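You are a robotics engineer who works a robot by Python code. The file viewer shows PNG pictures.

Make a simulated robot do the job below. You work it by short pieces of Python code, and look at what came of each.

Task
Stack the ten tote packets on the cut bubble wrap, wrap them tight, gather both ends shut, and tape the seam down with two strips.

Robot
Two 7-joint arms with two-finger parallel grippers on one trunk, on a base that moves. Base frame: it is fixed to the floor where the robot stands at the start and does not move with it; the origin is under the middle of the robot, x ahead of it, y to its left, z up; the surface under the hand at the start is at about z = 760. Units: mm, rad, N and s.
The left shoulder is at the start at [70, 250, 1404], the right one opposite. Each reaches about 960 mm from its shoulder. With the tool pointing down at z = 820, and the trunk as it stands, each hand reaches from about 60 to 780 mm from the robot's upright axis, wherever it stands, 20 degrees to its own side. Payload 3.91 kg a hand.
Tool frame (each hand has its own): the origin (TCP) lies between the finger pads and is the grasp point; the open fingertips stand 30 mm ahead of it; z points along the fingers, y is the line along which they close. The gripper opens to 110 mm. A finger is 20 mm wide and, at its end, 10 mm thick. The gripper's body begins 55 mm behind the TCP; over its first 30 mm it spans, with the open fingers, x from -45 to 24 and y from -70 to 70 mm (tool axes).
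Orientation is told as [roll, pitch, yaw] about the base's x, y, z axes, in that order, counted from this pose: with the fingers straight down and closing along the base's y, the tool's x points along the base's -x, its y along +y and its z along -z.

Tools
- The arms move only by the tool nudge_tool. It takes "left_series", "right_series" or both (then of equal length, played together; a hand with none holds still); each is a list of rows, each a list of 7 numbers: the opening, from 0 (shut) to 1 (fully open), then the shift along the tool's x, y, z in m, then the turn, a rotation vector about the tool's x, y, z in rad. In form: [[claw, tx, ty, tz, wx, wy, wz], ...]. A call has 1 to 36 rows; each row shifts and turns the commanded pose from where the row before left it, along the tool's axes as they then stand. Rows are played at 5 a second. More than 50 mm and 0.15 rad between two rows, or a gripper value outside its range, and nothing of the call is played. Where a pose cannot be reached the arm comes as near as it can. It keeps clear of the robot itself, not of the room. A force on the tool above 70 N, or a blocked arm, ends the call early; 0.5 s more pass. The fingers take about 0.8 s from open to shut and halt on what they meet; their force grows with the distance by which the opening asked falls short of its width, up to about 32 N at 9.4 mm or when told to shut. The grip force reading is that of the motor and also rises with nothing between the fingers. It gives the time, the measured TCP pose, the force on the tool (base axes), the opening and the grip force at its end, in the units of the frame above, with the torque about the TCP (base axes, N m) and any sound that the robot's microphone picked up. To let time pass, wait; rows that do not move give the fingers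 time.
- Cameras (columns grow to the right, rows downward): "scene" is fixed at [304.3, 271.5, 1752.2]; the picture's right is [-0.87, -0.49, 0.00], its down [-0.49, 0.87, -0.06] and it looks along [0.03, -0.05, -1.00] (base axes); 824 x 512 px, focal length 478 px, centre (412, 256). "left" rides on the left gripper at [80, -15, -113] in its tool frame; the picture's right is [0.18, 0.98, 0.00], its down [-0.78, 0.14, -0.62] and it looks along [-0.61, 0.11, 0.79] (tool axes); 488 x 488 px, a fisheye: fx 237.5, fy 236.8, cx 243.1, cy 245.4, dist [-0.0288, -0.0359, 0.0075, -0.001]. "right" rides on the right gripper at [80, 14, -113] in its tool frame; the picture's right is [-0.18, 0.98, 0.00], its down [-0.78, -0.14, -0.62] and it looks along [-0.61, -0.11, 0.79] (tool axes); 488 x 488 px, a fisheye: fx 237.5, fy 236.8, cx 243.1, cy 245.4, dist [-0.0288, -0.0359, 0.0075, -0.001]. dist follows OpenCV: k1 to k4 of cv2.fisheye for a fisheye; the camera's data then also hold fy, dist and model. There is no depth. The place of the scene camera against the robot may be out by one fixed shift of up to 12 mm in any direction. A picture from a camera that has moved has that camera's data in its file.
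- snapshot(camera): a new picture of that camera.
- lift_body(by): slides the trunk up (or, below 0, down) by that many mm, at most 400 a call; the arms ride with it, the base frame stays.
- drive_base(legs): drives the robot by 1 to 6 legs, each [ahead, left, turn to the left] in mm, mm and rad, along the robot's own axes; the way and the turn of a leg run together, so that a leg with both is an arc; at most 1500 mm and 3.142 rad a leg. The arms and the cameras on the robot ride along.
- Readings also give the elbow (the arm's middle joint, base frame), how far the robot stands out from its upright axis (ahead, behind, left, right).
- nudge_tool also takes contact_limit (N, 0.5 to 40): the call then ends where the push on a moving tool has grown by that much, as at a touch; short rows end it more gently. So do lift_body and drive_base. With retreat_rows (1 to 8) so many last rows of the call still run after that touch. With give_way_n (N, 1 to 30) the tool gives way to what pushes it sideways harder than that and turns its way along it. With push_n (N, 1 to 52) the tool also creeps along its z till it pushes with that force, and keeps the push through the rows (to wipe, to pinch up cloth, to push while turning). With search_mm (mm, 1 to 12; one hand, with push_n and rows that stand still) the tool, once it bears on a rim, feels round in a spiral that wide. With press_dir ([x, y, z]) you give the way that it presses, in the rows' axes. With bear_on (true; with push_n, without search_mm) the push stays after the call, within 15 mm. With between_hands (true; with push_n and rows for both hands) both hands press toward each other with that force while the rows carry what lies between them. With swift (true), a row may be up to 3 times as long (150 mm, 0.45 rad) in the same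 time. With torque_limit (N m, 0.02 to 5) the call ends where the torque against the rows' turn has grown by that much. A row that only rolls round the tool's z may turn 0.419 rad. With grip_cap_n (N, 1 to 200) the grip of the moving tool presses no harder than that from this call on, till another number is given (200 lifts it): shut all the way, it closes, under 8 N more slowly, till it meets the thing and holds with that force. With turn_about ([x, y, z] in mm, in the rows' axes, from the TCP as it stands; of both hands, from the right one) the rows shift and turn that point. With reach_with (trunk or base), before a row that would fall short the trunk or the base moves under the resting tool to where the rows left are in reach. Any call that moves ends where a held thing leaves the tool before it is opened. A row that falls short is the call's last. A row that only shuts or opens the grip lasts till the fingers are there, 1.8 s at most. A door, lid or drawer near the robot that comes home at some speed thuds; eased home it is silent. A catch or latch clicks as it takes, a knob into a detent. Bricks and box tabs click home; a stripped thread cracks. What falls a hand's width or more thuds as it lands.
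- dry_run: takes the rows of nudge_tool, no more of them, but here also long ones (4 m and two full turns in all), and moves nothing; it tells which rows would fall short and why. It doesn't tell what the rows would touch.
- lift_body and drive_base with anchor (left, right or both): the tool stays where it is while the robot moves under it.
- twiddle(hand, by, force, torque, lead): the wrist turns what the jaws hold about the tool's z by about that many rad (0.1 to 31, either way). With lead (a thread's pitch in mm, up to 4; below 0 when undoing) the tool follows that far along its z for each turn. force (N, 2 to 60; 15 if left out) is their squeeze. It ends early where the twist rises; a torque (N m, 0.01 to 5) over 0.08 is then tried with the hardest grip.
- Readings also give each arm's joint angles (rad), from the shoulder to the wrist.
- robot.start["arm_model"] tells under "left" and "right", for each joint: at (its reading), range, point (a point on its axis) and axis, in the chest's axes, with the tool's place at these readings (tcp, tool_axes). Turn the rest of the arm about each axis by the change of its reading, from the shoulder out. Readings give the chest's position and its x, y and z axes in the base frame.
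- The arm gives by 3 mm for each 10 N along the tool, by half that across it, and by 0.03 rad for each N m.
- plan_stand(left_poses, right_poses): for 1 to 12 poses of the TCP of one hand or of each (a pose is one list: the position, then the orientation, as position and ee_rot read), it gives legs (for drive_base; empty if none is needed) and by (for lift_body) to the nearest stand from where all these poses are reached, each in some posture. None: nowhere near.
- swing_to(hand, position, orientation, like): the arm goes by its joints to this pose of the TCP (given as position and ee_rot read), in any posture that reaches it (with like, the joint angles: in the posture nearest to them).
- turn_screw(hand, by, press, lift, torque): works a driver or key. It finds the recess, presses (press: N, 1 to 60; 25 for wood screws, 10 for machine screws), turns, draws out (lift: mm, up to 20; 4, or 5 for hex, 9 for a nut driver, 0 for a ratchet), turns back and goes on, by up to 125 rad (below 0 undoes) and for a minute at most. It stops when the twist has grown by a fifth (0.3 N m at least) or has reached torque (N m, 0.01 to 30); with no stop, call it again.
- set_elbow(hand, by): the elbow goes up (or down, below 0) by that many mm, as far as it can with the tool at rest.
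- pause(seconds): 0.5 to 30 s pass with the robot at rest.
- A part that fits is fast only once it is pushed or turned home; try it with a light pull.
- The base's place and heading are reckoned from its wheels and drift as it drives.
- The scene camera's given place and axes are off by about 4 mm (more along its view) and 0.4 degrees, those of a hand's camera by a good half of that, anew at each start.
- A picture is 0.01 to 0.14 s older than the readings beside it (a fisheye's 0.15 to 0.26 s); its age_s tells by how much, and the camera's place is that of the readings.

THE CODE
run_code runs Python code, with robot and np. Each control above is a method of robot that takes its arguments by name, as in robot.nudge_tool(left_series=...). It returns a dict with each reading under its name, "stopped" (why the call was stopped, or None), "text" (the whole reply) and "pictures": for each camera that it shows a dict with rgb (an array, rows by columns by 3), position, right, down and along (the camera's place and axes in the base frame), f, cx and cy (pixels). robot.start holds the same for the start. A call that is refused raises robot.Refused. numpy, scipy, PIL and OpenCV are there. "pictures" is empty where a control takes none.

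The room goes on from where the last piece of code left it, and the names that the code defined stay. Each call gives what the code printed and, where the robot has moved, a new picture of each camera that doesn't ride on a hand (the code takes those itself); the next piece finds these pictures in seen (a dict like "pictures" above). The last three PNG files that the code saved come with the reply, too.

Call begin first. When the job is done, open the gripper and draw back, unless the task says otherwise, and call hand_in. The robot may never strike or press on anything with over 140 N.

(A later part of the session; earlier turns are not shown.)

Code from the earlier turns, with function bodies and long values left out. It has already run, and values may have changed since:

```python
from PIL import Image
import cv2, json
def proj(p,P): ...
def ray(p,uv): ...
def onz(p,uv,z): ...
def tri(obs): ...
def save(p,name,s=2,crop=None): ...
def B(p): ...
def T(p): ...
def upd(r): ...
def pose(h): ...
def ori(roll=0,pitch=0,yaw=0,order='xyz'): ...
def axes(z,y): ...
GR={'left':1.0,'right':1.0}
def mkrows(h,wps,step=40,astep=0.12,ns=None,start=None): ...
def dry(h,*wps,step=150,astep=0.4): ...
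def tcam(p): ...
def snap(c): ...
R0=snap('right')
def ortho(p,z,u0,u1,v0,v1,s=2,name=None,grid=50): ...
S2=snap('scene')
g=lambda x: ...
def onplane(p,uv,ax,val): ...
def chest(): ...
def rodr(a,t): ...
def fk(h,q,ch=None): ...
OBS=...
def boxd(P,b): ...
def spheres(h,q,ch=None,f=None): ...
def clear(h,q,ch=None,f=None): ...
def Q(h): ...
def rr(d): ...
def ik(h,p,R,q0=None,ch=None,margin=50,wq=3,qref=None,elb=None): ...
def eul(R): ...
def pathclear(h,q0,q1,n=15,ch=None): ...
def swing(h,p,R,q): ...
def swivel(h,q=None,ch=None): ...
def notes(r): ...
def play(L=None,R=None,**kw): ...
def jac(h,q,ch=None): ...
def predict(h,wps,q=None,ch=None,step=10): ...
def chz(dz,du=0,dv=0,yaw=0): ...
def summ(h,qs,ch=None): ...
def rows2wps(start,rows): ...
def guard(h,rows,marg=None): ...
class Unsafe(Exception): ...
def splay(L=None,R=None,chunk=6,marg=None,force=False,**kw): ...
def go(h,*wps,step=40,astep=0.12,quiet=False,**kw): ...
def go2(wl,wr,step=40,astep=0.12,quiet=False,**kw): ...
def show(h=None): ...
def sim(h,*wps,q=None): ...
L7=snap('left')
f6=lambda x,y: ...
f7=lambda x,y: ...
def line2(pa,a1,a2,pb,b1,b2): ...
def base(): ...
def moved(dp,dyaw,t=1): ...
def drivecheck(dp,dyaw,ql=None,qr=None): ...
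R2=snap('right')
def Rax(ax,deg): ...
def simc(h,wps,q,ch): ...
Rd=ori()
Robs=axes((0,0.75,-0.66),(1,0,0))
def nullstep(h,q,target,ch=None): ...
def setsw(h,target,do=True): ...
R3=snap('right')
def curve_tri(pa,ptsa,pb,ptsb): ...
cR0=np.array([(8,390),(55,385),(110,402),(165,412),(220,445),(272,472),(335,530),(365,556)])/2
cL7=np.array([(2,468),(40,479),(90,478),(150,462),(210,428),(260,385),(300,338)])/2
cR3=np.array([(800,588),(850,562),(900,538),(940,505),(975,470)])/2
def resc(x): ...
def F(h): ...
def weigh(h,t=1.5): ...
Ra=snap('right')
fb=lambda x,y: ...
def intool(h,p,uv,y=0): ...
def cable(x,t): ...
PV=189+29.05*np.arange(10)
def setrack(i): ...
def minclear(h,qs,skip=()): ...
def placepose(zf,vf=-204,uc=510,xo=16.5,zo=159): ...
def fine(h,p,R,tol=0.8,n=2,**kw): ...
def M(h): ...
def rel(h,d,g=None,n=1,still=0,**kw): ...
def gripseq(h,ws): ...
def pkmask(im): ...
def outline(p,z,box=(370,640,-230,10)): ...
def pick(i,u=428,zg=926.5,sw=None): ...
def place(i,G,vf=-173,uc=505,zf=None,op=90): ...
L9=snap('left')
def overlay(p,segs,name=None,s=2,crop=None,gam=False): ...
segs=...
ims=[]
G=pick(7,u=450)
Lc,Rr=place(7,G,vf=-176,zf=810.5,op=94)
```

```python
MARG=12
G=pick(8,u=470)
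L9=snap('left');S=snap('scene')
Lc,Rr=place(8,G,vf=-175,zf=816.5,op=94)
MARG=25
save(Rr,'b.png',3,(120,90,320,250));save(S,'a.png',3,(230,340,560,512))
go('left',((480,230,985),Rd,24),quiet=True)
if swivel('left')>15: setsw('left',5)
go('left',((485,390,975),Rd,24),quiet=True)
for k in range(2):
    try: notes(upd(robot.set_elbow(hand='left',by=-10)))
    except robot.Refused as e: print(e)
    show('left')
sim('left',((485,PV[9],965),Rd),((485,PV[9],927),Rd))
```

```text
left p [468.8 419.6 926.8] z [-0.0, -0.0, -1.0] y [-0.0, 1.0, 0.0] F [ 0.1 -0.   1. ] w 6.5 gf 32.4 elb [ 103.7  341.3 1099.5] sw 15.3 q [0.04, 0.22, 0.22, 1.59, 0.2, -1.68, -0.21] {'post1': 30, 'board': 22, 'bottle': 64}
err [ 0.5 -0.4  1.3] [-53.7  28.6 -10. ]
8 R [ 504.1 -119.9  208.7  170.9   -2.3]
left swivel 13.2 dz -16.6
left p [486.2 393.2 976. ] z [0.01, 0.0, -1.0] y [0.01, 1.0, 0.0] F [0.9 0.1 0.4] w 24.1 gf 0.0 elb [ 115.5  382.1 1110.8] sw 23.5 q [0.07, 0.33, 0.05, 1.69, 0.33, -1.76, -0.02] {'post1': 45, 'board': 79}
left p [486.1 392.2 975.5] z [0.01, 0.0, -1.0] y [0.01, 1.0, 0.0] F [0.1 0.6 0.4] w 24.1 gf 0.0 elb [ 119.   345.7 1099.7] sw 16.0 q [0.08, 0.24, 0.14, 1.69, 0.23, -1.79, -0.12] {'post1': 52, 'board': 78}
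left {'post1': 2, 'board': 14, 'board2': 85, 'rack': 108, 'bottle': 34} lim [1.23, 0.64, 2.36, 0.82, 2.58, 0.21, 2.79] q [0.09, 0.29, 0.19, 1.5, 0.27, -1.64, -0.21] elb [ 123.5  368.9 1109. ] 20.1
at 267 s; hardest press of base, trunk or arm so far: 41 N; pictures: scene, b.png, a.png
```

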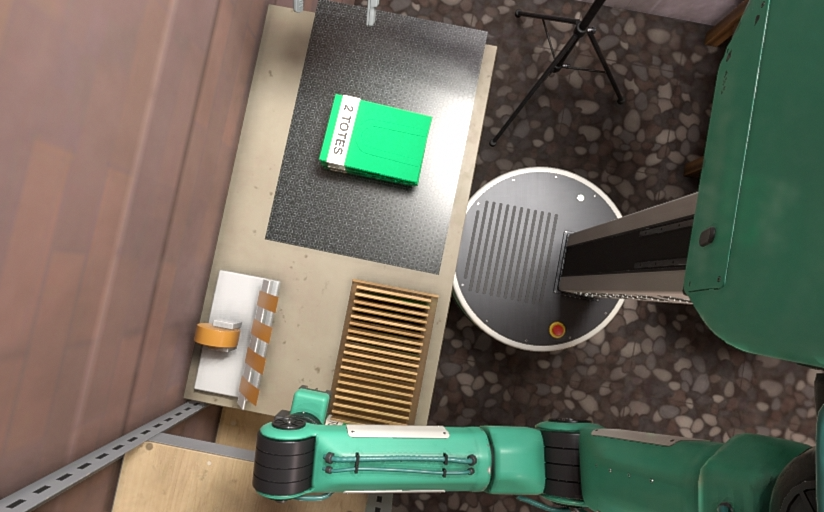

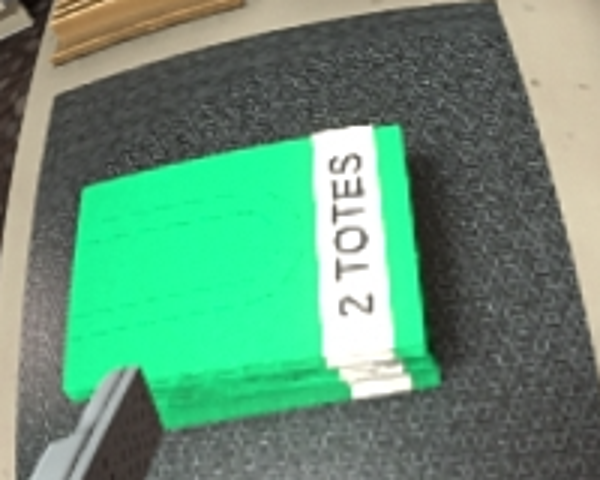

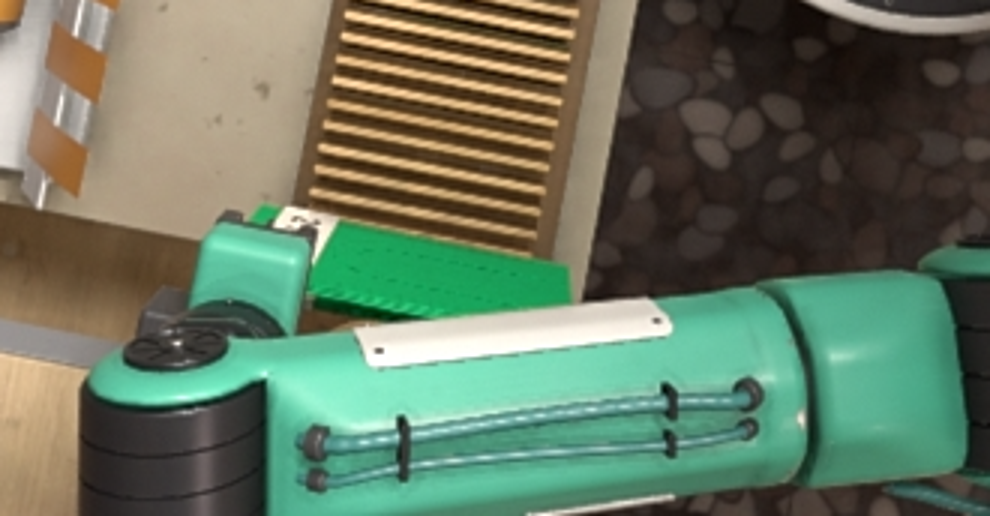

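```python
for k in range(2):
    try: notes(upd(robot.set_elbow(hand='left',by=-8)))
    except robot.Refused as e: print(e)
    show('left')
sim('left',((485,PV[9],965),Rd),((485,PV[9],927),Rd),((485,PV[9],985),Rd))
```

```text
left p [486.3 391.8 975.8] z [0.01, 0.0, -1.0] y [0.01, 1.0, 0.0] F [ 0.6 -0.4 -1. ] w 24.1 gf 0.2 elb [ 125.2  332.4 1100. ] sw 12.6 q [0.09, 0.2, 0.18, 1.69, 0.18, -1.8, -0.16] {'post1': 56, 'board': 80}
left p [486.8 392.2 975. ] z [0.0, -0.0, -1.0] y [0.01, 1.0, -0.0] F [ 0.3 -0.5 -0.2] w 24.1 gf 0.2 elb [ 132.4  300.4 1094.4] sw 6.3 q [0.1, 0.12, 0.26, 1.69, 0.09, -1.82, -0.25] {'post1': 64, 'board': 80}
left {'post1': 10, 'board': 14, 'board2': 64, 'rack': 108, 'bottle': 34} lim [1.26, 0.52, 2.24, 0.82, 2.71, 0.19, 2.67] q [0.13, 0.2, 0.33, 1.63, 0.15, -1.82, -0.32] elb [ 140.9  333.3 1102.7] 10.3
at 268 s; hardest press of base, trunk or arm so far: 41 N; pictures: scene
```

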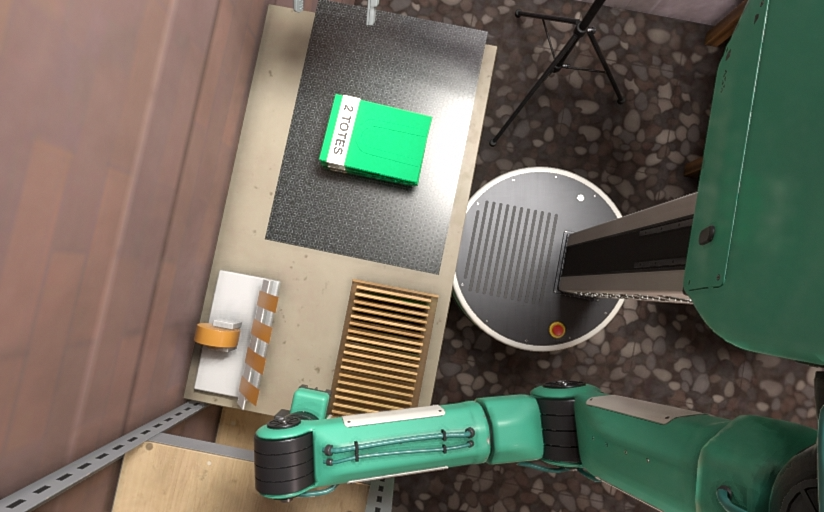

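```python
MARG=5
for v in (420,435,447.5):
    go('left',((486,v,950),Rd,26),step=8,quiet=True)
    print(pose('left')[0],swivel('left'),{k:round(x) for k,x in minclear('left',Q('left')[None]).items() if x<40})
go('left',((486,447.5,925),Rd,26),step=10,contact_limit=5)
La=snap('left');save(La,'a.png',2)
```

```text
[484.2 419.7 950.7] 8.3 {'post1': 39}
[485.6 433.9 950.6] 9.4 {'post1': 24}
[485.5 447.1 949.3] 10.3 {'post1': 13, 'board': 39, 'bottle': 38}
left p [485.5 448.7 925. ] z [-0.01, -0.0, -1.0] y [0.0, 1.0, -0.0] F [ 0.3 -0.6  0.2] w 25.2 gf 0.2 elb [ 131.   327.2 1098.3] sw 9.8 q [0.12, 0.18, 0.32, 1.5, 0.13, -1.67, -0.33] {'post1': 13, 'board': 14, 'bottle': 37}
at 273 s; hardest press of base, trunk or arm so far: 41 N; pictures: scene, a.png
```

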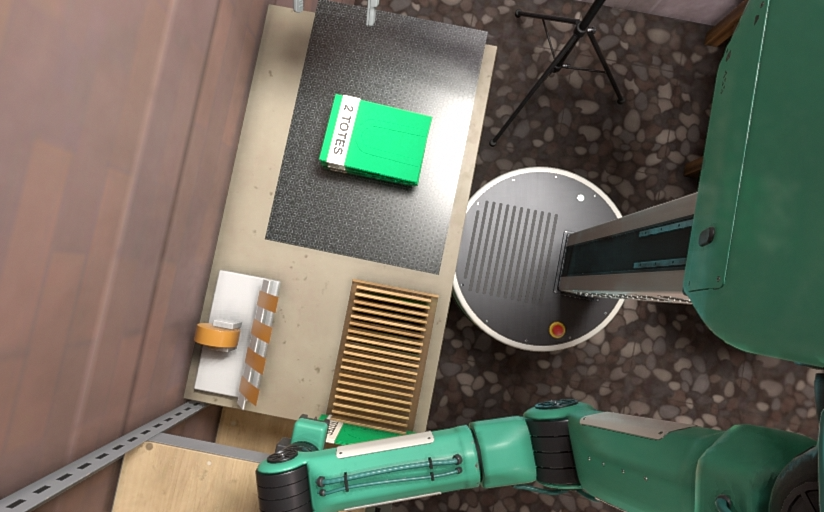

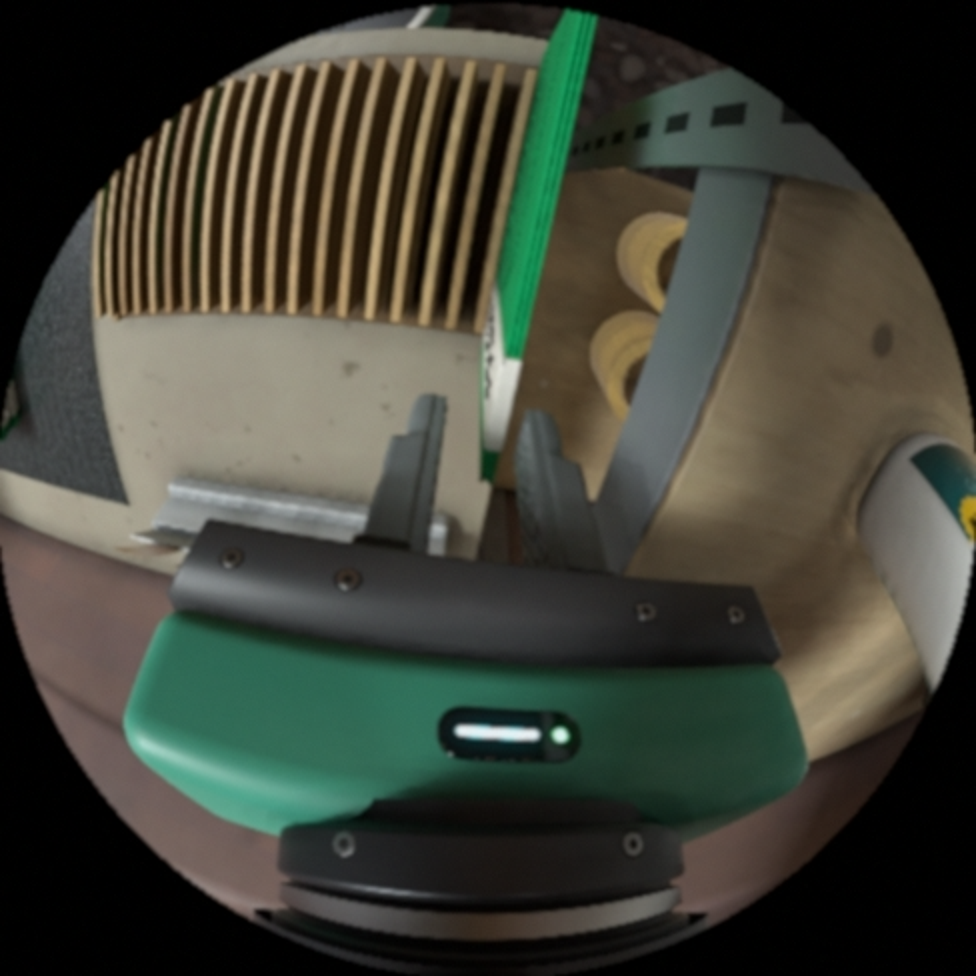

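```python
gripseq('left',[0,0,0]);G=pose('left');show('left')
go('left',(G[0]+[0,-1,68],G[1],0),step=15,chunk=2,quiet=True)
go('left',((486,400,1000),Rd,0),step=20,quiet=True)
MARG=25;OBS['rack']=OBS['divid']
Lc,Rr=place(9,G,vf=-175,zf=823,op=100)
save(Rr,'b.png',3,(120,80,320,250));save(Lc,'a.png',2)
```

```text
left p [486.5 449.2 924.7] z [-0.01, 0.0, -1.0] y [0.0, 1.0, 0.0] F [ 0.2  0.3 -1.1] w 6.0 gf 31.8 elb [ 133.2  327.4 1100.1] sw 9.7 q [0.12, 0.18, 0.32, 1.5, 0.13, -1.67, -0.33] {'post1': 14, 'board': 14, 'bottle': 37}
Traceback (most recent call last):
  File "code49", line 6, in <module>
    Lc,Rr=place(9,G,vf=-175,zf=823,op=100)
          ~~~~~^^^^^^^^^^^^^^^^^^^^^^^^^^^
  File "code40", line 7, in place
    go('left',*w,step=35,quiet=True,marg=15);fine('left',pp+[0,0,6],Rpl,marg=15)
    ~~^^^^^^^^^^^^^^^^^^^^^^^^^^^^^^^^^^^^^^
  File "code17", line 39, in go
    r=splay(L=rows,**kw) if h=='left' else splay(R=rows,**kw)
      ~~~~~^^^^^^^^^^^^^
  File "code17", line 32, in splay
    if bad: raise Unsafe(f'{h} at row {i}/{n}: {bad}')
            ^^^^^^^^^^^^^^^^^^^^^^^^^^^^^^^^^^^^^^^^^^
Unsafe: left at row 0/23: {'lim': [1.21, 0.02, 2.14, 0.68, 2.19, 0.11, 2.56]}
at 277 s; hardest press of base, trunk or arm so far: 41 N; pictures: scene
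```

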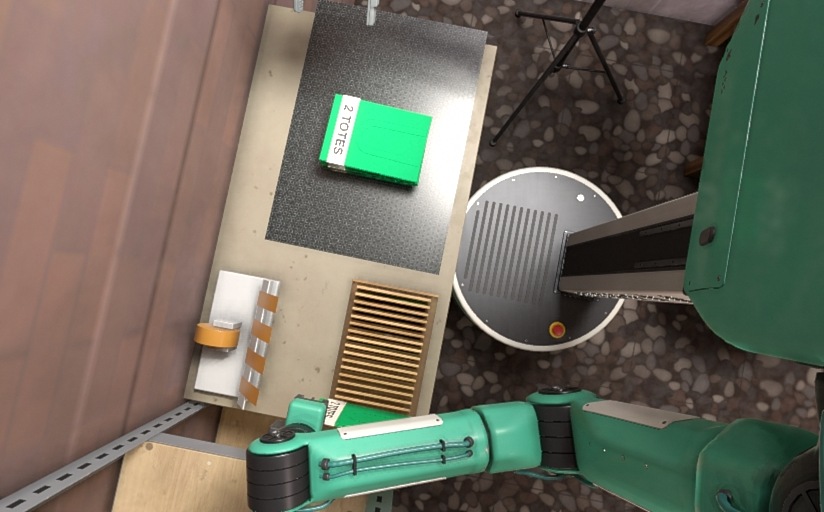

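```python
go('left',((480,260,1000),Rd,0),step=30,quiet=True)
notes(upd(robot.set_elbow(hand='left',by=15)));show('left')
Lc,Rr=place(9,G,vf=-176,zf=823,op=100)
save(Rr,'b.png',3,(120,80,320,250));save(Lc,'a.png',2)
```

```text
left p [481.6 264.  999.3] z [0.0, 0.0, -1.0] y [0.0, 1.0, 0.0] F [ 0.  -0.9 -0.9] w 5.9 gf 31.9 elb [ 125.9  346.3 1100.6] sw 18.8 q [0.1, 0.25, -0.18, 1.82, 0.27, -1.86, 0.24] {}
err [-0.1 -0.   0.6] [-139.2  -37.5  -90. ]
9 R [ 501.  -120.4  207.3  169.7   -1. ]
at 296 s; hardest press of base, trunk or arm so far: 41 N; pictures: scene, b.png, a.png
```

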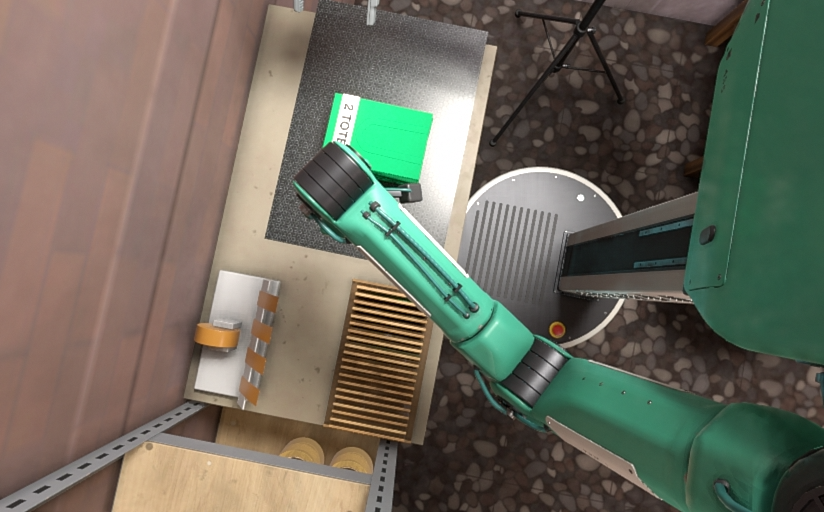

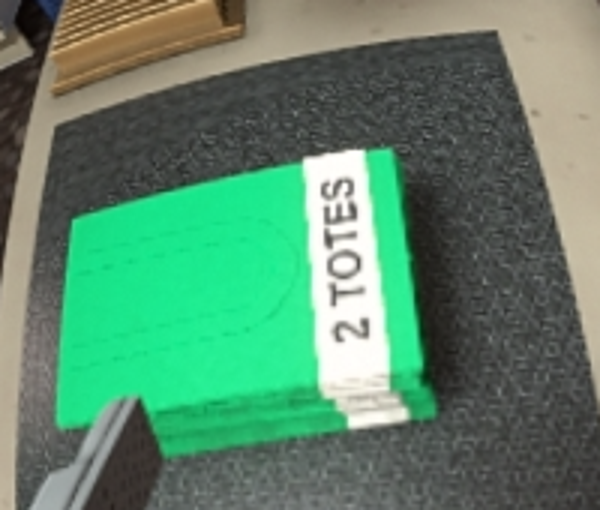

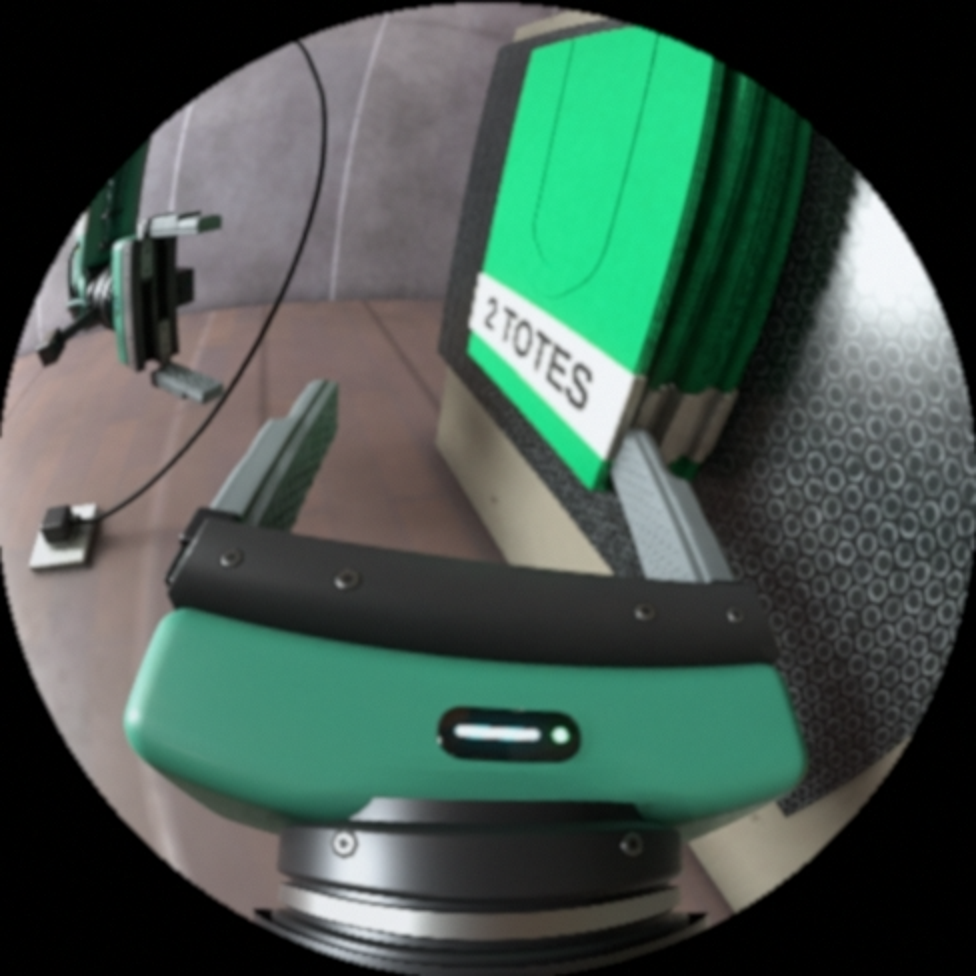

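```python
cLc=np.array([(300,42),(318,85),(324,130),(322,180),(312,235),(295,285),(270,335),(245,375),(215,415),(180,452),(140,490),(100,518)])/2-0.25
print(Lc['position'],R0['position'],R3['position'])
curve_tri(Lc,cLc[:8],R0,cR0-0.25)
print();curve_tri(R3,cR3-0.25,Lc,cLc)
print();curve_tri(Lc,cLc[:7],L7,cL7-0.25)
```

```text
[501.4  62.2 948.6] [ 406.  -113.9 1223. ] [ 603.9 -300.7 1146.2]
[149.8  20.8] (array([ 319.9, -467.2,  963.9]), array([0.3, 0.3]))
[158.8  42.2] (array([ 394.8, -428.9,  930.2]), array([0., 0.]))
[161.8  64.8] (array([ 451.4, -413.9,  914.6]), array([0.3, 0.3]))
[160.8  89.8] (array([ 506.8, -389. ,  910.4]), array([0.3, 0.3]))
[155.8 117.2] (array([ 560.7, -378.2,  914.3]), array([0.3, 0.3]))
[147.2 142.2] (array([ 604.8, -362.4,  927.3]), array([0.3, 0.3]))
[134.8 167.2] (array([ 629.5, -347.5,  943.1]), array([17.6, 17.6]))
[122.2 187.2] (array([ 635.8, -326.2,  961.5]), array([36.9, 36.9]))

[399.8 293.8] (array([ 693.4, -320.5,  991.6]), array([0.3, 0.3]))
[424.8 280.8] (array([ 707.8, -314.9, 1007.3]), array([0.1, 0.1]))
[449.8 268.8] (array([ 721.1, -310.7, 1025.4]), array([0.1, 0.1]))
[469.8 252.2] (array([ 731.2, -304.1, 1041.3]), array([0.4, 0.4]))
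[487.2 234.8] (array([ 739.7, -297.5, 1057.9]), array([0.4, 0.4]))

[149.8  20.8] (array([ 320.4, -466.5,  963.9]), array([0.1, 0.1]))
[158.8  42.2] (array([ 395.2, -426.5,  930.2]), array([0.1, 0.1]))
[161.8  64.8] (array([ 452.1, -408.8,  915. ]), array([0.2, 0.2]))
[160.8  89.8] (array([ 506.6, -403.1,  909. ]), array([0.1, 0.1]))
[155.8 117.2] (array([ 561.9, -391.2,  913.1]), array([0.2, 0.2]))
[147.2 142.2] (array([ 608.7, -375.4,  926.9]), array([0.5, 0.5]))
[134.8 167.2] (array([ 651.8, -360.2,  949.9]), array([0.5, 0.5]))
at 296 s; hardest press of base, trunk or arm so far: 41 N; pictures: none, as the robot has not moved
```

```python
CAB=np.array([(100,-600,1180),(250,-505,1020),(320,-467,964),(395,-428,930),(452,-411,915),(507,-396,910),(561,-384,914),(606,-369,927),(650,-350,950),(693,-320,992),(740,-297,1058),(800,-275,1160)],float)
CABD=np.concatenate([np.linspace(CAB[i],CAB[i+1],6) for i in range(len(CAB)-1)])
def minclear(h,qs,skip=()):
    ch=chest();out={}
    for q in qs[::2].tolist()+[qs[-1]]:
        S,r=spheres(h,np.array(q),ch)
        for k,b in OBS.items():
            if k in skip: continue
            d=boxd(S,b)-r
            if k in('table','rack','divid'): d=d[:17]
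            out[k]=min(out.get(k,1e9),d.min())
        out['cable']=min(out.get('cable',1e9),(np.linalg.norm(S[:,None]-CABD[None],axis=2).min(1)-r).min())
    return out
RL=ori(0,0,-91);RR=ori(0,0,89)
sim('left',((505,20,950),RL),((505,-15,796),RL))
sim('right',((530,-230,1000),ori(0,0,-90)),((520,-220,980),ori(0,0,0)),((505,-210,950),RR),((505,-205,796),RR))
show()
```

```text
left {} lim [1.4, 0.38, 1.53, 0.81, 2.35, 0.12, 2.22] q [0.49, -0.02, -1.04, 0.88, 0.44, -1.19, -0.78] elb [ 266.6  223.4 1139.9] 34.1
right {'soft': 28, 'soft2': 90, 'cable': 58} lim [1.49, 0.86, 1.18, 0.85, 0.34, 0.31, -0.87] q [0.61, 0.48, -1.38, 1.17, -2.3, 1.02, -3.88] elb [ 283.3 -419.6 1191.1] 75.4
left p [ 491.5   59.3 1012. ] z [0.0, 0.0, -1.0] y [-0.0, 1.0, 0.0] F [-0.3 -0.3  0.7] w 24.3 gf 0.0 elb [ 185.3  251.  1103.5] sw 11.0 q [0.25, 0.04, -0.55, 1.7, 0.17, -1.89, 0.58] {}
right p [ 589.1 -267.6 1009.8] z [-0.0, 0.75, -0.66] y [1.0, 0.0, -0.0] F [-0.4  0.3 -0.8] w 110.0 gf 0.1 elb [ 216.9 -422.9 1158.1] sw 35.2 q [0.36, 0.46, -0.23, 1.27, -1.78, 1.52, -1.54] {'soft': 37, 'cable': 58}
at 296 s; hardest press of base, trunk or arm so far: 41 N; pictures: none, as the robot has not moved
```

```python
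w=[((530,-230,1000),ori(0,0,-90)),((520,-220,980),ori(0,0,-180)),((505,-215,950),RR),((505,-215,850),RR)]
sim('right',*w)
go('left',((505,20,950),RL,110),((505,-5,850),RL,110))
go('right',*w)
La=snap('left');Ra=snap('right');save(La,'a.png');save(Ra,'b.png')
```

```text
right {'soft': 28, 'soft2': 90, 'cable': 58} lim [1.27, 0.21, 1.93, 0.85, -0.48, 0.21, 1.46] q [0.13, -0.16, 0.12, 1.36, -3.32, 1.47, 1.51] elb [ 139.9 -189.8 1097.6] -14.8
left p [501.2  -3.3 848.2] z [-0.0, -0.0, -1.0] y [1.0, -0.02, -0.0] F [ 0.3 -0.2  0.7] w 109.7 gf 0.0 elb [ 261.3  265.4 1135.5] sw 34.9 q [0.47, 0.08, -1.03, 1.14, 0.45, -1.36, -0.73] {}
Traceback (most recent call last):
  File "code53", line 5, in <module>
    go('right',*w)
    ~~^^^^^^^^^^^^
  File "code17", line 39, in go
    r=splay(L=rows,**kw) if h=='left' else splay(R=rows,**kw)
                                           ~~~~~^^^^^^^^^^^^^
  File "code17", line 32, in splay
    if bad: raise Unsafe(f'{h} at row {i}/{n}: {bad}')
            ^^^^^^^^^^^^^^^^^^^^^^^^^^^^^^^^^^^^^^^^^^
Unsafe: right at row 0/39: {'lim': [1.27, 0.21, 1.92, 0.85, -0.48, 0.21, 1.46]}
at 300 s; hardest press of base, trunk or arm so far: 41 N; pictures: scene
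```

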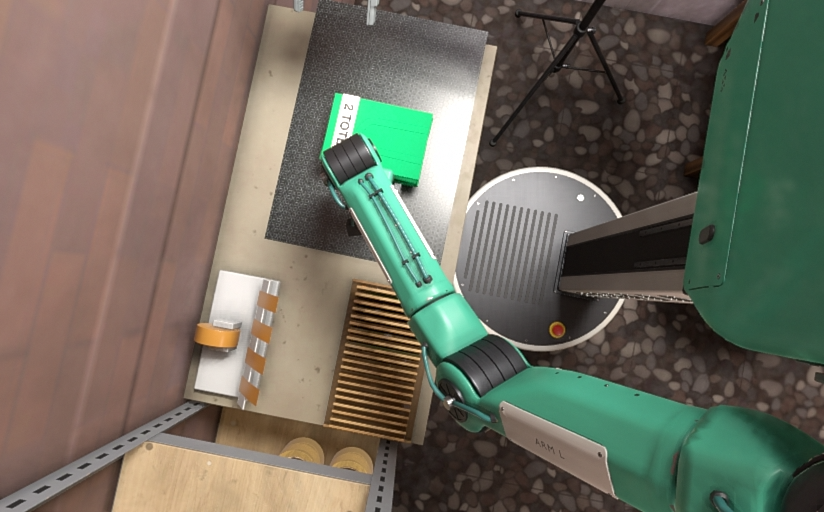

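```python
go('left',((505,90,900),RL,110),quiet=True)
q=sim('right',((560,-70,1070),Robs))
def jpath(h,qs_):
    out=[]
    for a,b in zip(qs_[:-1],qs_[1:]):
        n=int(np.ceil(np.abs(b-a).max()/0.08))
        out+= [a+(b-a)*k/n for k in range(1,n+1)]
    return np.array(out)
q1=q.copy();q1[4:]=[0.2,0.45,-1.2];q2=q.copy();q2[4:]=[0.2,-0.6,-1.2];q3=q.copy();q3[4:]=[0.3,-1.3,-1.2]
qs=jpath('right',[q,q1,q2,q3]);print(len(qs),rr(minclear('right',qs)))
for x in qs[::6]: f=fk('right',x);print(f[2],np.round(f[3][:,2],2).tolist(),np.round(f[3][:,1],2).tolist())
```

```text
right {'soft': 37, 'soft2': 90, 'cable': 60} lim [1.49, 0.66, 2.17, 0.94, 0.86, 0.49, 1.46] q [0.35, 0.26, -0.4, 1.57, -2.0, 1.44, -1.13] elb [ 220.7 -346.2 1129.2] 24.2
51 {'post1': 565, 'post2': 567, 'board': 591, 'board2': 547, 'wall': 104, 'table': 306, 'rack': 436, 'soft': 60, 'pole': 218, 'soft2': 90, 'divid': 436, 'bottle': 625, 'cable': 107}
[ 559.9  -59.8 1082.6] [-0.0, 0.8, -0.59] [1.0, -0.01, -0.01]
[ 566.3  -24.5 1169.4] [0.03, 0.99, -0.14] [0.99, -0.05, -0.11]
[ 588.4  -34.  1253.7] [0.15, 0.94, 0.31] [0.95, -0.05, -0.31]
[ 625.9  -75.2 1309. ] [0.35, 0.72, 0.6] [0.83, 0.06, -0.55]
[ 670.3 -123.7 1322.2] [0.58, 0.47, 0.67] [0.61, 0.29, -0.74]
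[ 714.8 -140.3 1278.6] [0.82, 0.38, 0.44] [0.31, 0.35, -0.88]
[ 737.9 -146.2 1197.2] [0.94, 0.35, 0.01] [-0.06, 0.19, -0.98]
[ 724.9 -164.3 1114.9] [0.87, 0.25, -0.42] [-0.46, 0.07, -0.89]
[ 672.9 -182.8 1045.8] [0.6, 0.16, -0.79] [-0.8, 0.02, -0.6]
at 301 s; hardest press of base, trunk or arm so far: 41 N; pictures: scene
```

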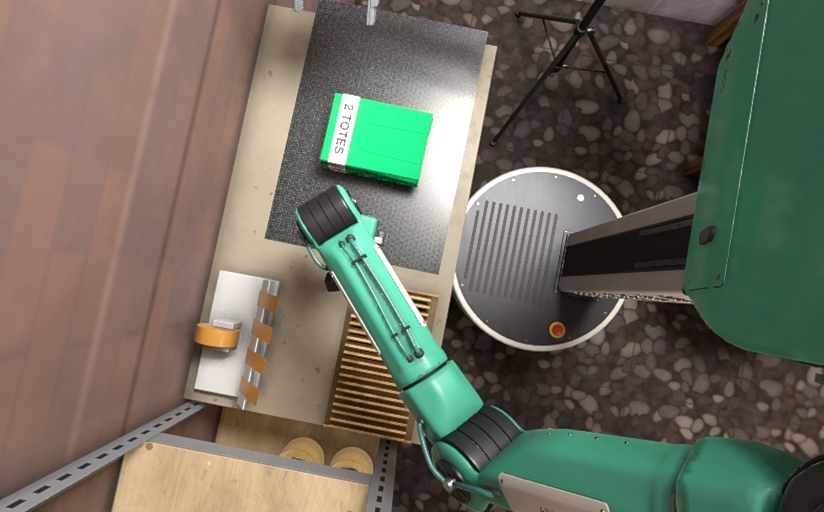

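```python
go('left',((505,130,900),RL,110),quiet=True)
go('right',((540,-70,1070),Robs,10),chunk=4)
def wristmove(h,tgt,maxit=30,dq=0.09,nrow=5):
    for it in range(maxit):
        q=Q(h);d=np.array(tgt)-q[4:]
        if np.abs(d).max()<0.08: break
        n=int(np.ceil(np.abs(d).max()/dq));m=min(n,nrow)
        f0=fk(h,q);p0,R0_=pose(h);w=[]
        for k in range(1,m+1):
            x=q.copy();x[4:]+=d*k/n;f=fk(h,x);w.append((p0+f[2]-f0[2],f[3]@f0[3].T@R0_))
        go(h,*w,astep=0.145,quiet=True,chunk=12)
        print(np.round(Q(h),2).tolist(),swivel(h),pose(h)[0])
wristmove('right',[0.1,0.45,-1.2],maxit=8)
```

```text
right p [ 541.8  -71.8 1069.9] z [-0.0, 0.75, -0.66] y [1.0, 0.0, 0.0] F [-0.8 -0.3  0.4] w 9.6 gf 0.1 elb [ 205.8 -355.9 1123. ] sw 24.7 q [0.3, 0.28, -0.39, 1.65, -2.0, 1.44, -1.12] {'soft': 56}
[0.25, 0.14, -0.23, 1.66, -1.69, 1.39, -1.14] 12.8 [ 544.6  -30.5 1149.5]
[0.23, -0.01, -0.08, 1.65, -1.4, 1.32, -1.12] 0.2 [ 562.9  -30.3 1239.8]
[0.23, -0.17, 0.08, 1.66, -1.14, 1.21, -1.04] -12.3 [ 589.2  -73.7 1314.7]
[0.23, -0.16, 0.07, 1.66, -0.69, 0.93, -1.11] -11.8 [ 615.3 -146.7 1358. ]
[0.23, -0.17, 0.08, 1.66, -0.27, 0.67, -1.14] -12.3 [ 648.7 -214.1 1353.5]
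[0.23, -0.16, 0.07, 1.66, 0.12, 0.46, -1.21] -11.9 [ 678.3 -251.9 1322.9]
at 314 s; hardest press of base, trunk or arm so far: 41 N; pictures: scene
```

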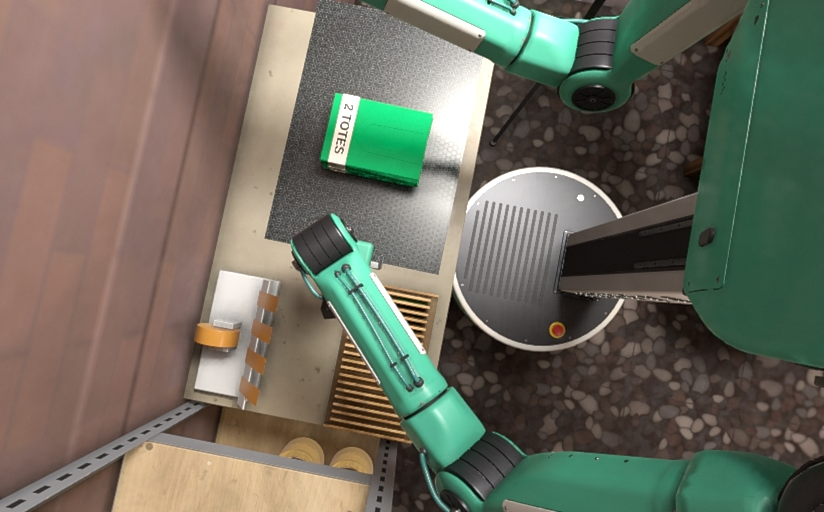

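```python
wristmove('right',[0.12,-0.5,-1.2],maxit=1,nrow=12)
wristmove('right',[0.12,-1.4,-1.4],maxit=3,nrow=6)
show('right')
sim('right',((505,-215,950),RR),((505,-215,850),RR))
```

```text
[0.23, -0.15, 0.06, 1.66, 0.12, -0.5, -1.19] -11.2 [ 728.8 -203.8 1161.9]
[0.22, -0.09, 0.0, 1.66, 0.13, -1.04, -1.24] -6.3 [ 680.1 -180.1 1075.2]
[0.23, -0.03, -0.06, 1.66, 0.17, -1.39, -1.33] -1.1 [ 628.6 -175.4 1034.7]
right p [ 628.6 -175.4 1034.7] z [0.46, 0.21, -0.86] y [-0.88, 0.22, -0.42] F [-0.1  0.4 -0.1] w 9.6 gf 0.1 elb [ 180.  -236.  1103.3] sw -1.1 q [0.23, -0.03, -0.06, 1.66, 0.17, -1.39, -1.33] {'soft': 72}
right {'soft': 71, 'soft2': 92, 'cable': 89} lim [1.28, 0.37, 2.39, 0.84, 2.69, 0.26, 1.61] q [0.13, 0.06, -0.17, 1.36, 0.08, -1.48, -1.4] elb [ 142.7 -270.8 1093.5] 6.4
at 320 s; hardest press of base, trunk or arm so far: 41 N; pictures: scene
```

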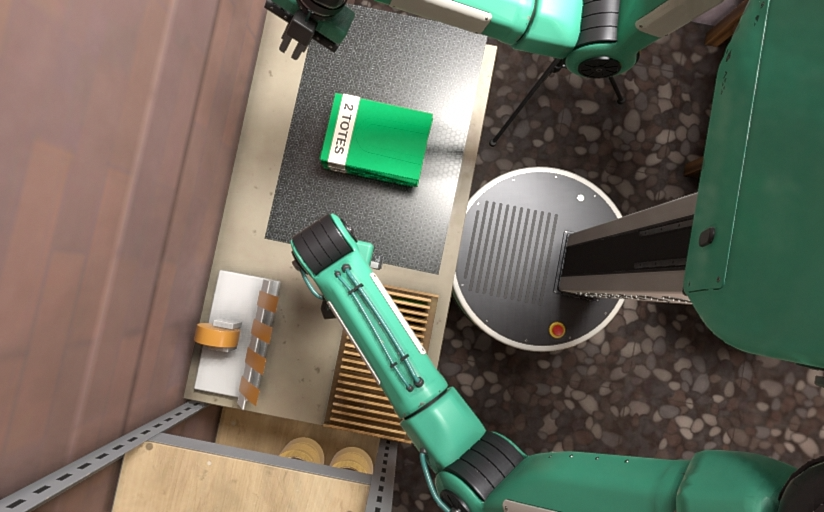

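```python
go('left',((505,60,920),RL,110),quiet=True)
notes(upd(robot.lift_body(by=-45)))
go('right',((505,-215,950),RR,110),((505,-215,850),RR,110),quiet=True)
go('left',((505,-5,850),RL,110),quiet=True)
go2([((505,-8,800),RL)],[((503,-212,800),RR)],step=20,contact_limit=5)
La=snap('left');Ra=snap('right');save(La,'a.png');save(Ra,'b.png')
```

```text
left p [504.5  -6.7 800.2] z [0.0, -0.0, -1.0] y [1.0, -0.02, 0.0] F [ 1.   0.5 -0.2] w 109.7 gf 0.1 elb [ 261.3  261.1 1091.3] sw 35.0 q [0.48, 0.07, -1.03, 1.12, 0.45, -1.34, -0.73] {}
right p [ 502.2 -211.7  799.4] z [-0.0, -0.0, -1.0] y [-1.0, 0.02, 0.0] F [-0.9 -0.5 -0.7] w 110.0 gf 0.0 elb [ 139.1 -272.5 1050.3] sw 6.9 q [0.12, 0.06, -0.19, 1.36, 0.08, -1.47, -1.38] {'soft': 70, 'cable': 76}
at 328 s; hardest press of base, trunk or arm so far: 41 N; pictures: scene, a.png, b.png
```

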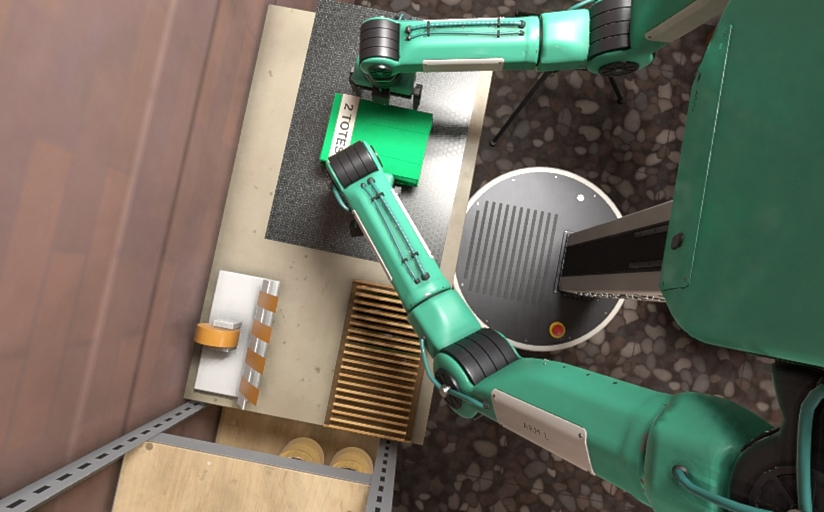

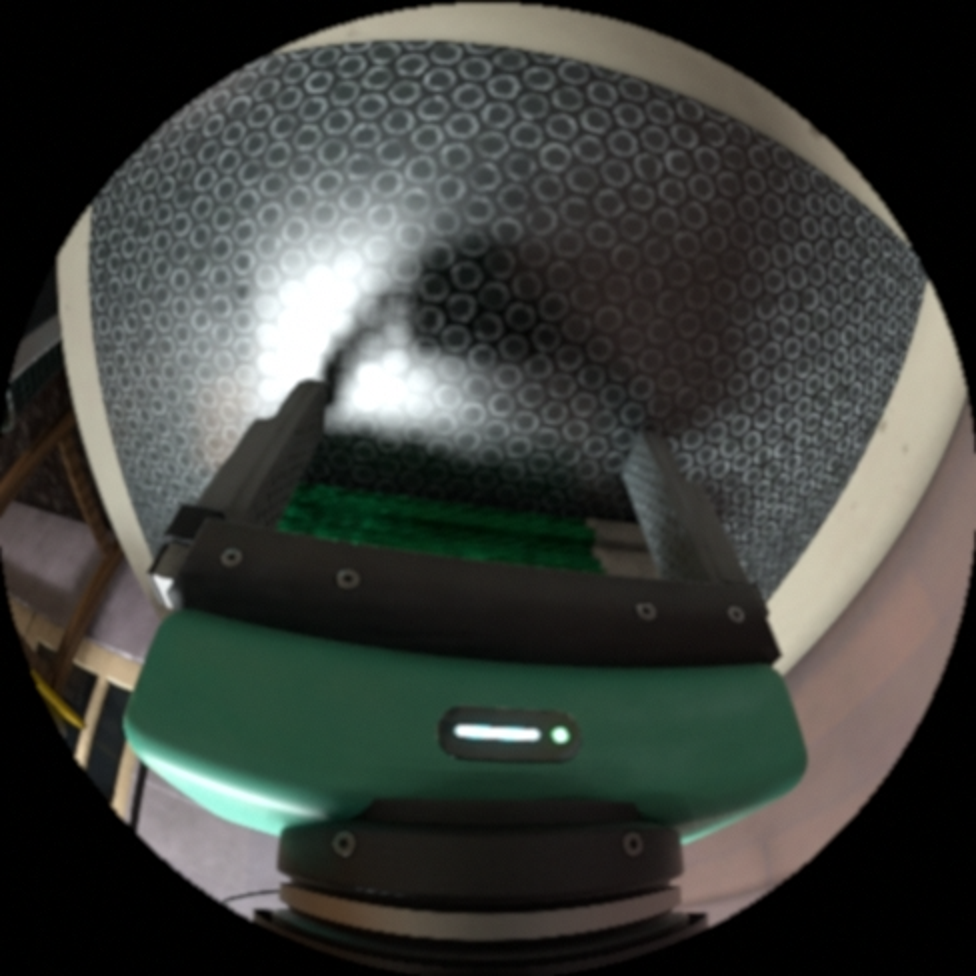

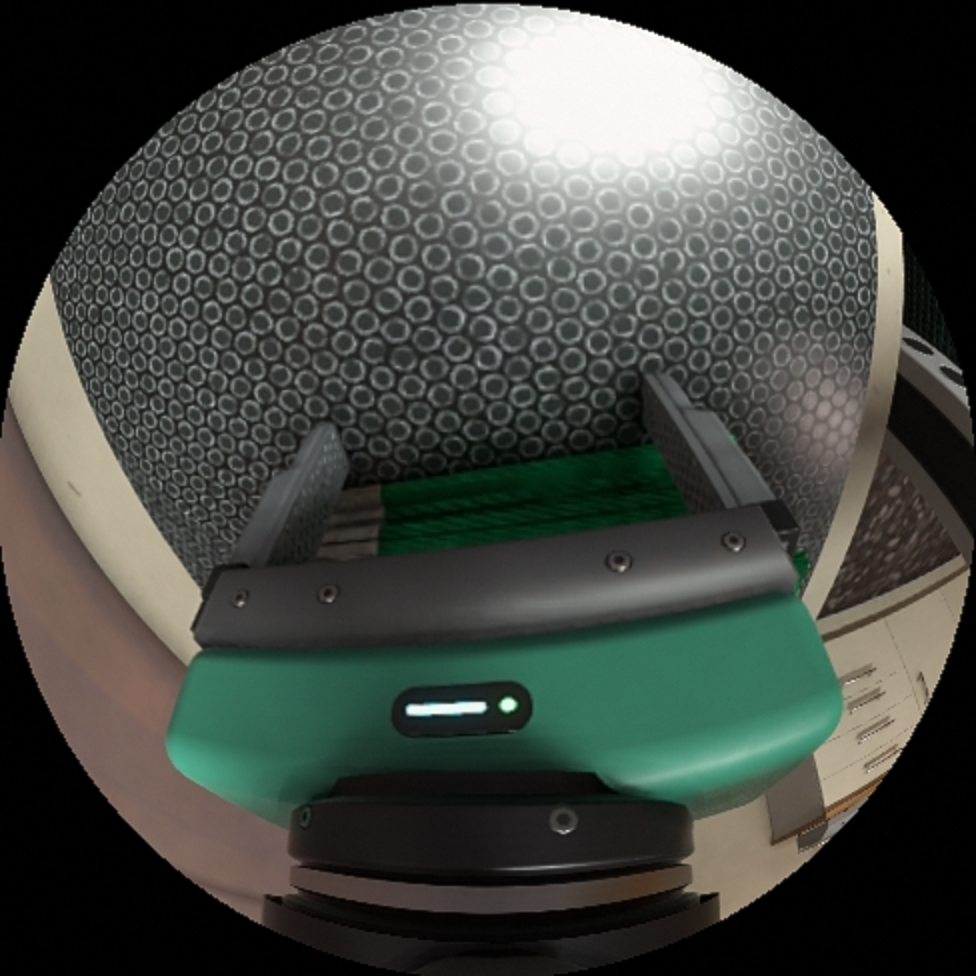

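```python
a=[onz(La,np.array(uv)/2-0.25,763) for uv in[(310,484),(590,518)]];b=[onz(Ra,np.array(uv)/2-0.25,763) for uv in[(380,485),(650,447)]];print(a,b)
vc=(a[0][1]+a[1][1]+b[0][1]+b[1][1])/4;print(vc)
def rel2(dl,dr,n=1,still=0,**kw):
    rows={}
    for h,d in(('left',dl),('right',dr)):
        p,R=pose(h);rows[h]=[[GR[h]]+[float(x) for x in R.T@np.array(d,float)/1000/n]+[0,0,0]]*n+[[GR[h],0,0,0,0,0,0]]*still
    return splay(L=rows['left'],R=rows['right'],chunk=36,**kw)
go2([((505,vc+88,797),RL)],[((502,vc-88,797),RR)],step=5,quiet=True)
for i in range(12):
    rel2((0,-1.5,0),(0,1.5,0),still=3)
    pl,pr=pose('left')[0],pose('right')[0];print(pl,pr,round(pl[1]-pr[1]-20,1),F('left'),F('right'))
    if F('left')[1]>7 and F('right')[1]<-7: break
```

```text
[array([437. , -51.1, 763. ]), array([556.5, -50.7, 763. ])] [array([ 551.5, -188.5,  763. ]), array([ 443.2, -185.9,  763. ])]
-119.07102530233432
[506.9 -32.7 797. ] [ 501.5 -205.3  796.3] 152.6 [-0.2  0.4 -0.3] [-0.1  0.3  0. ]
[506.1 -32.2 796.4] [ 501.2 -203.5  796.8] 151.3 [ 0.   2.2 -1.1] [-0.5 -2.4 -1.6]
[505.8 -35.6 796.6] [ 501.1 -201.1  797.2] 145.6 [ 0.6  2.5 -0.6] [-0.9 -3.2  0.3]
[506.  -35.6 797.2] [ 501.8 -199.9  796.1] 144.3 [-0.6  4.5  0.2] [-0.1 -5.6  0.6]
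[506.1 -36.  797.1] [ 502.  -200.1  796.2] 144.0 [-0.   6.9  1.1] [-0.9 -7.5  0.3]
[506.6 -37.2 797. ] [ 502.1 -199.9  796.2] 142.7 [ 0.4 10.8  1. ] [ -0.8 -10.4  -0.4]
at 336 s; hardest press of base, trunk or arm so far: 41 N; pictures: scene
```

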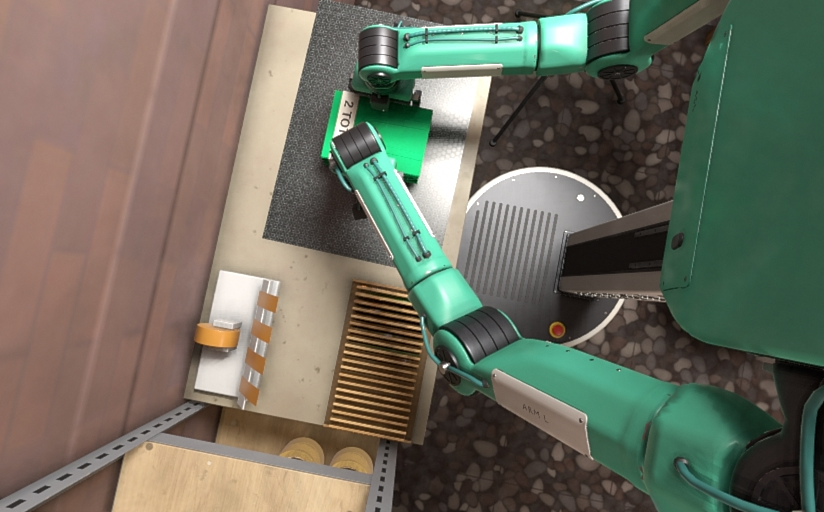

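```python
La=snap('left');Ra=snap('right')
Image.fromarray(np.hstack([np.array(Image.fromarray(g(p['rgb'])).crop((110,160,400,310)).resize((870,450),Image.BICUBIC)) for p in(La,Ra)])).save('a.png')
rel2((0,20,1),(0,-20,1),n=3)
go2([((505,-10,880),RL),((505,90,900),RL)],[((502,-225,880),RR),((502,-250,900),RR)])
S=snap('scene');ortho(S,762,280,800,-430,230,1.6,'b.png');
```

```text
left p [504.7  91.9 898.6] z [-0.0, 0.0, -1.0] y [1.0, -0.02, -0.0] F [1.6 0.3 0.9] w 109.3 gf 0.0 elb [ 248.1  364.9 1102.6] sw 41.8 q [0.46, 0.33, -0.94, 1.54, 0.55, -1.58, -0.74] {}
right p [ 501.7 -250.7  899.9] z [-0.0, 0.0, -1.0] y [-1.0, 0.02, 0.0] F [ 0.4 -0.7  0. ] w 110.0 gf 0.0 elb [ 135.7 -294.5 1047.3] sw 10.0 q [0.11, 0.12, -0.12, 1.65, 0.14, -1.74, -1.42] {'soft': 60}
at 342 s; hardest press of base, trunk or arm so far: 41 N; pictures: scene, a.png, b.png
```

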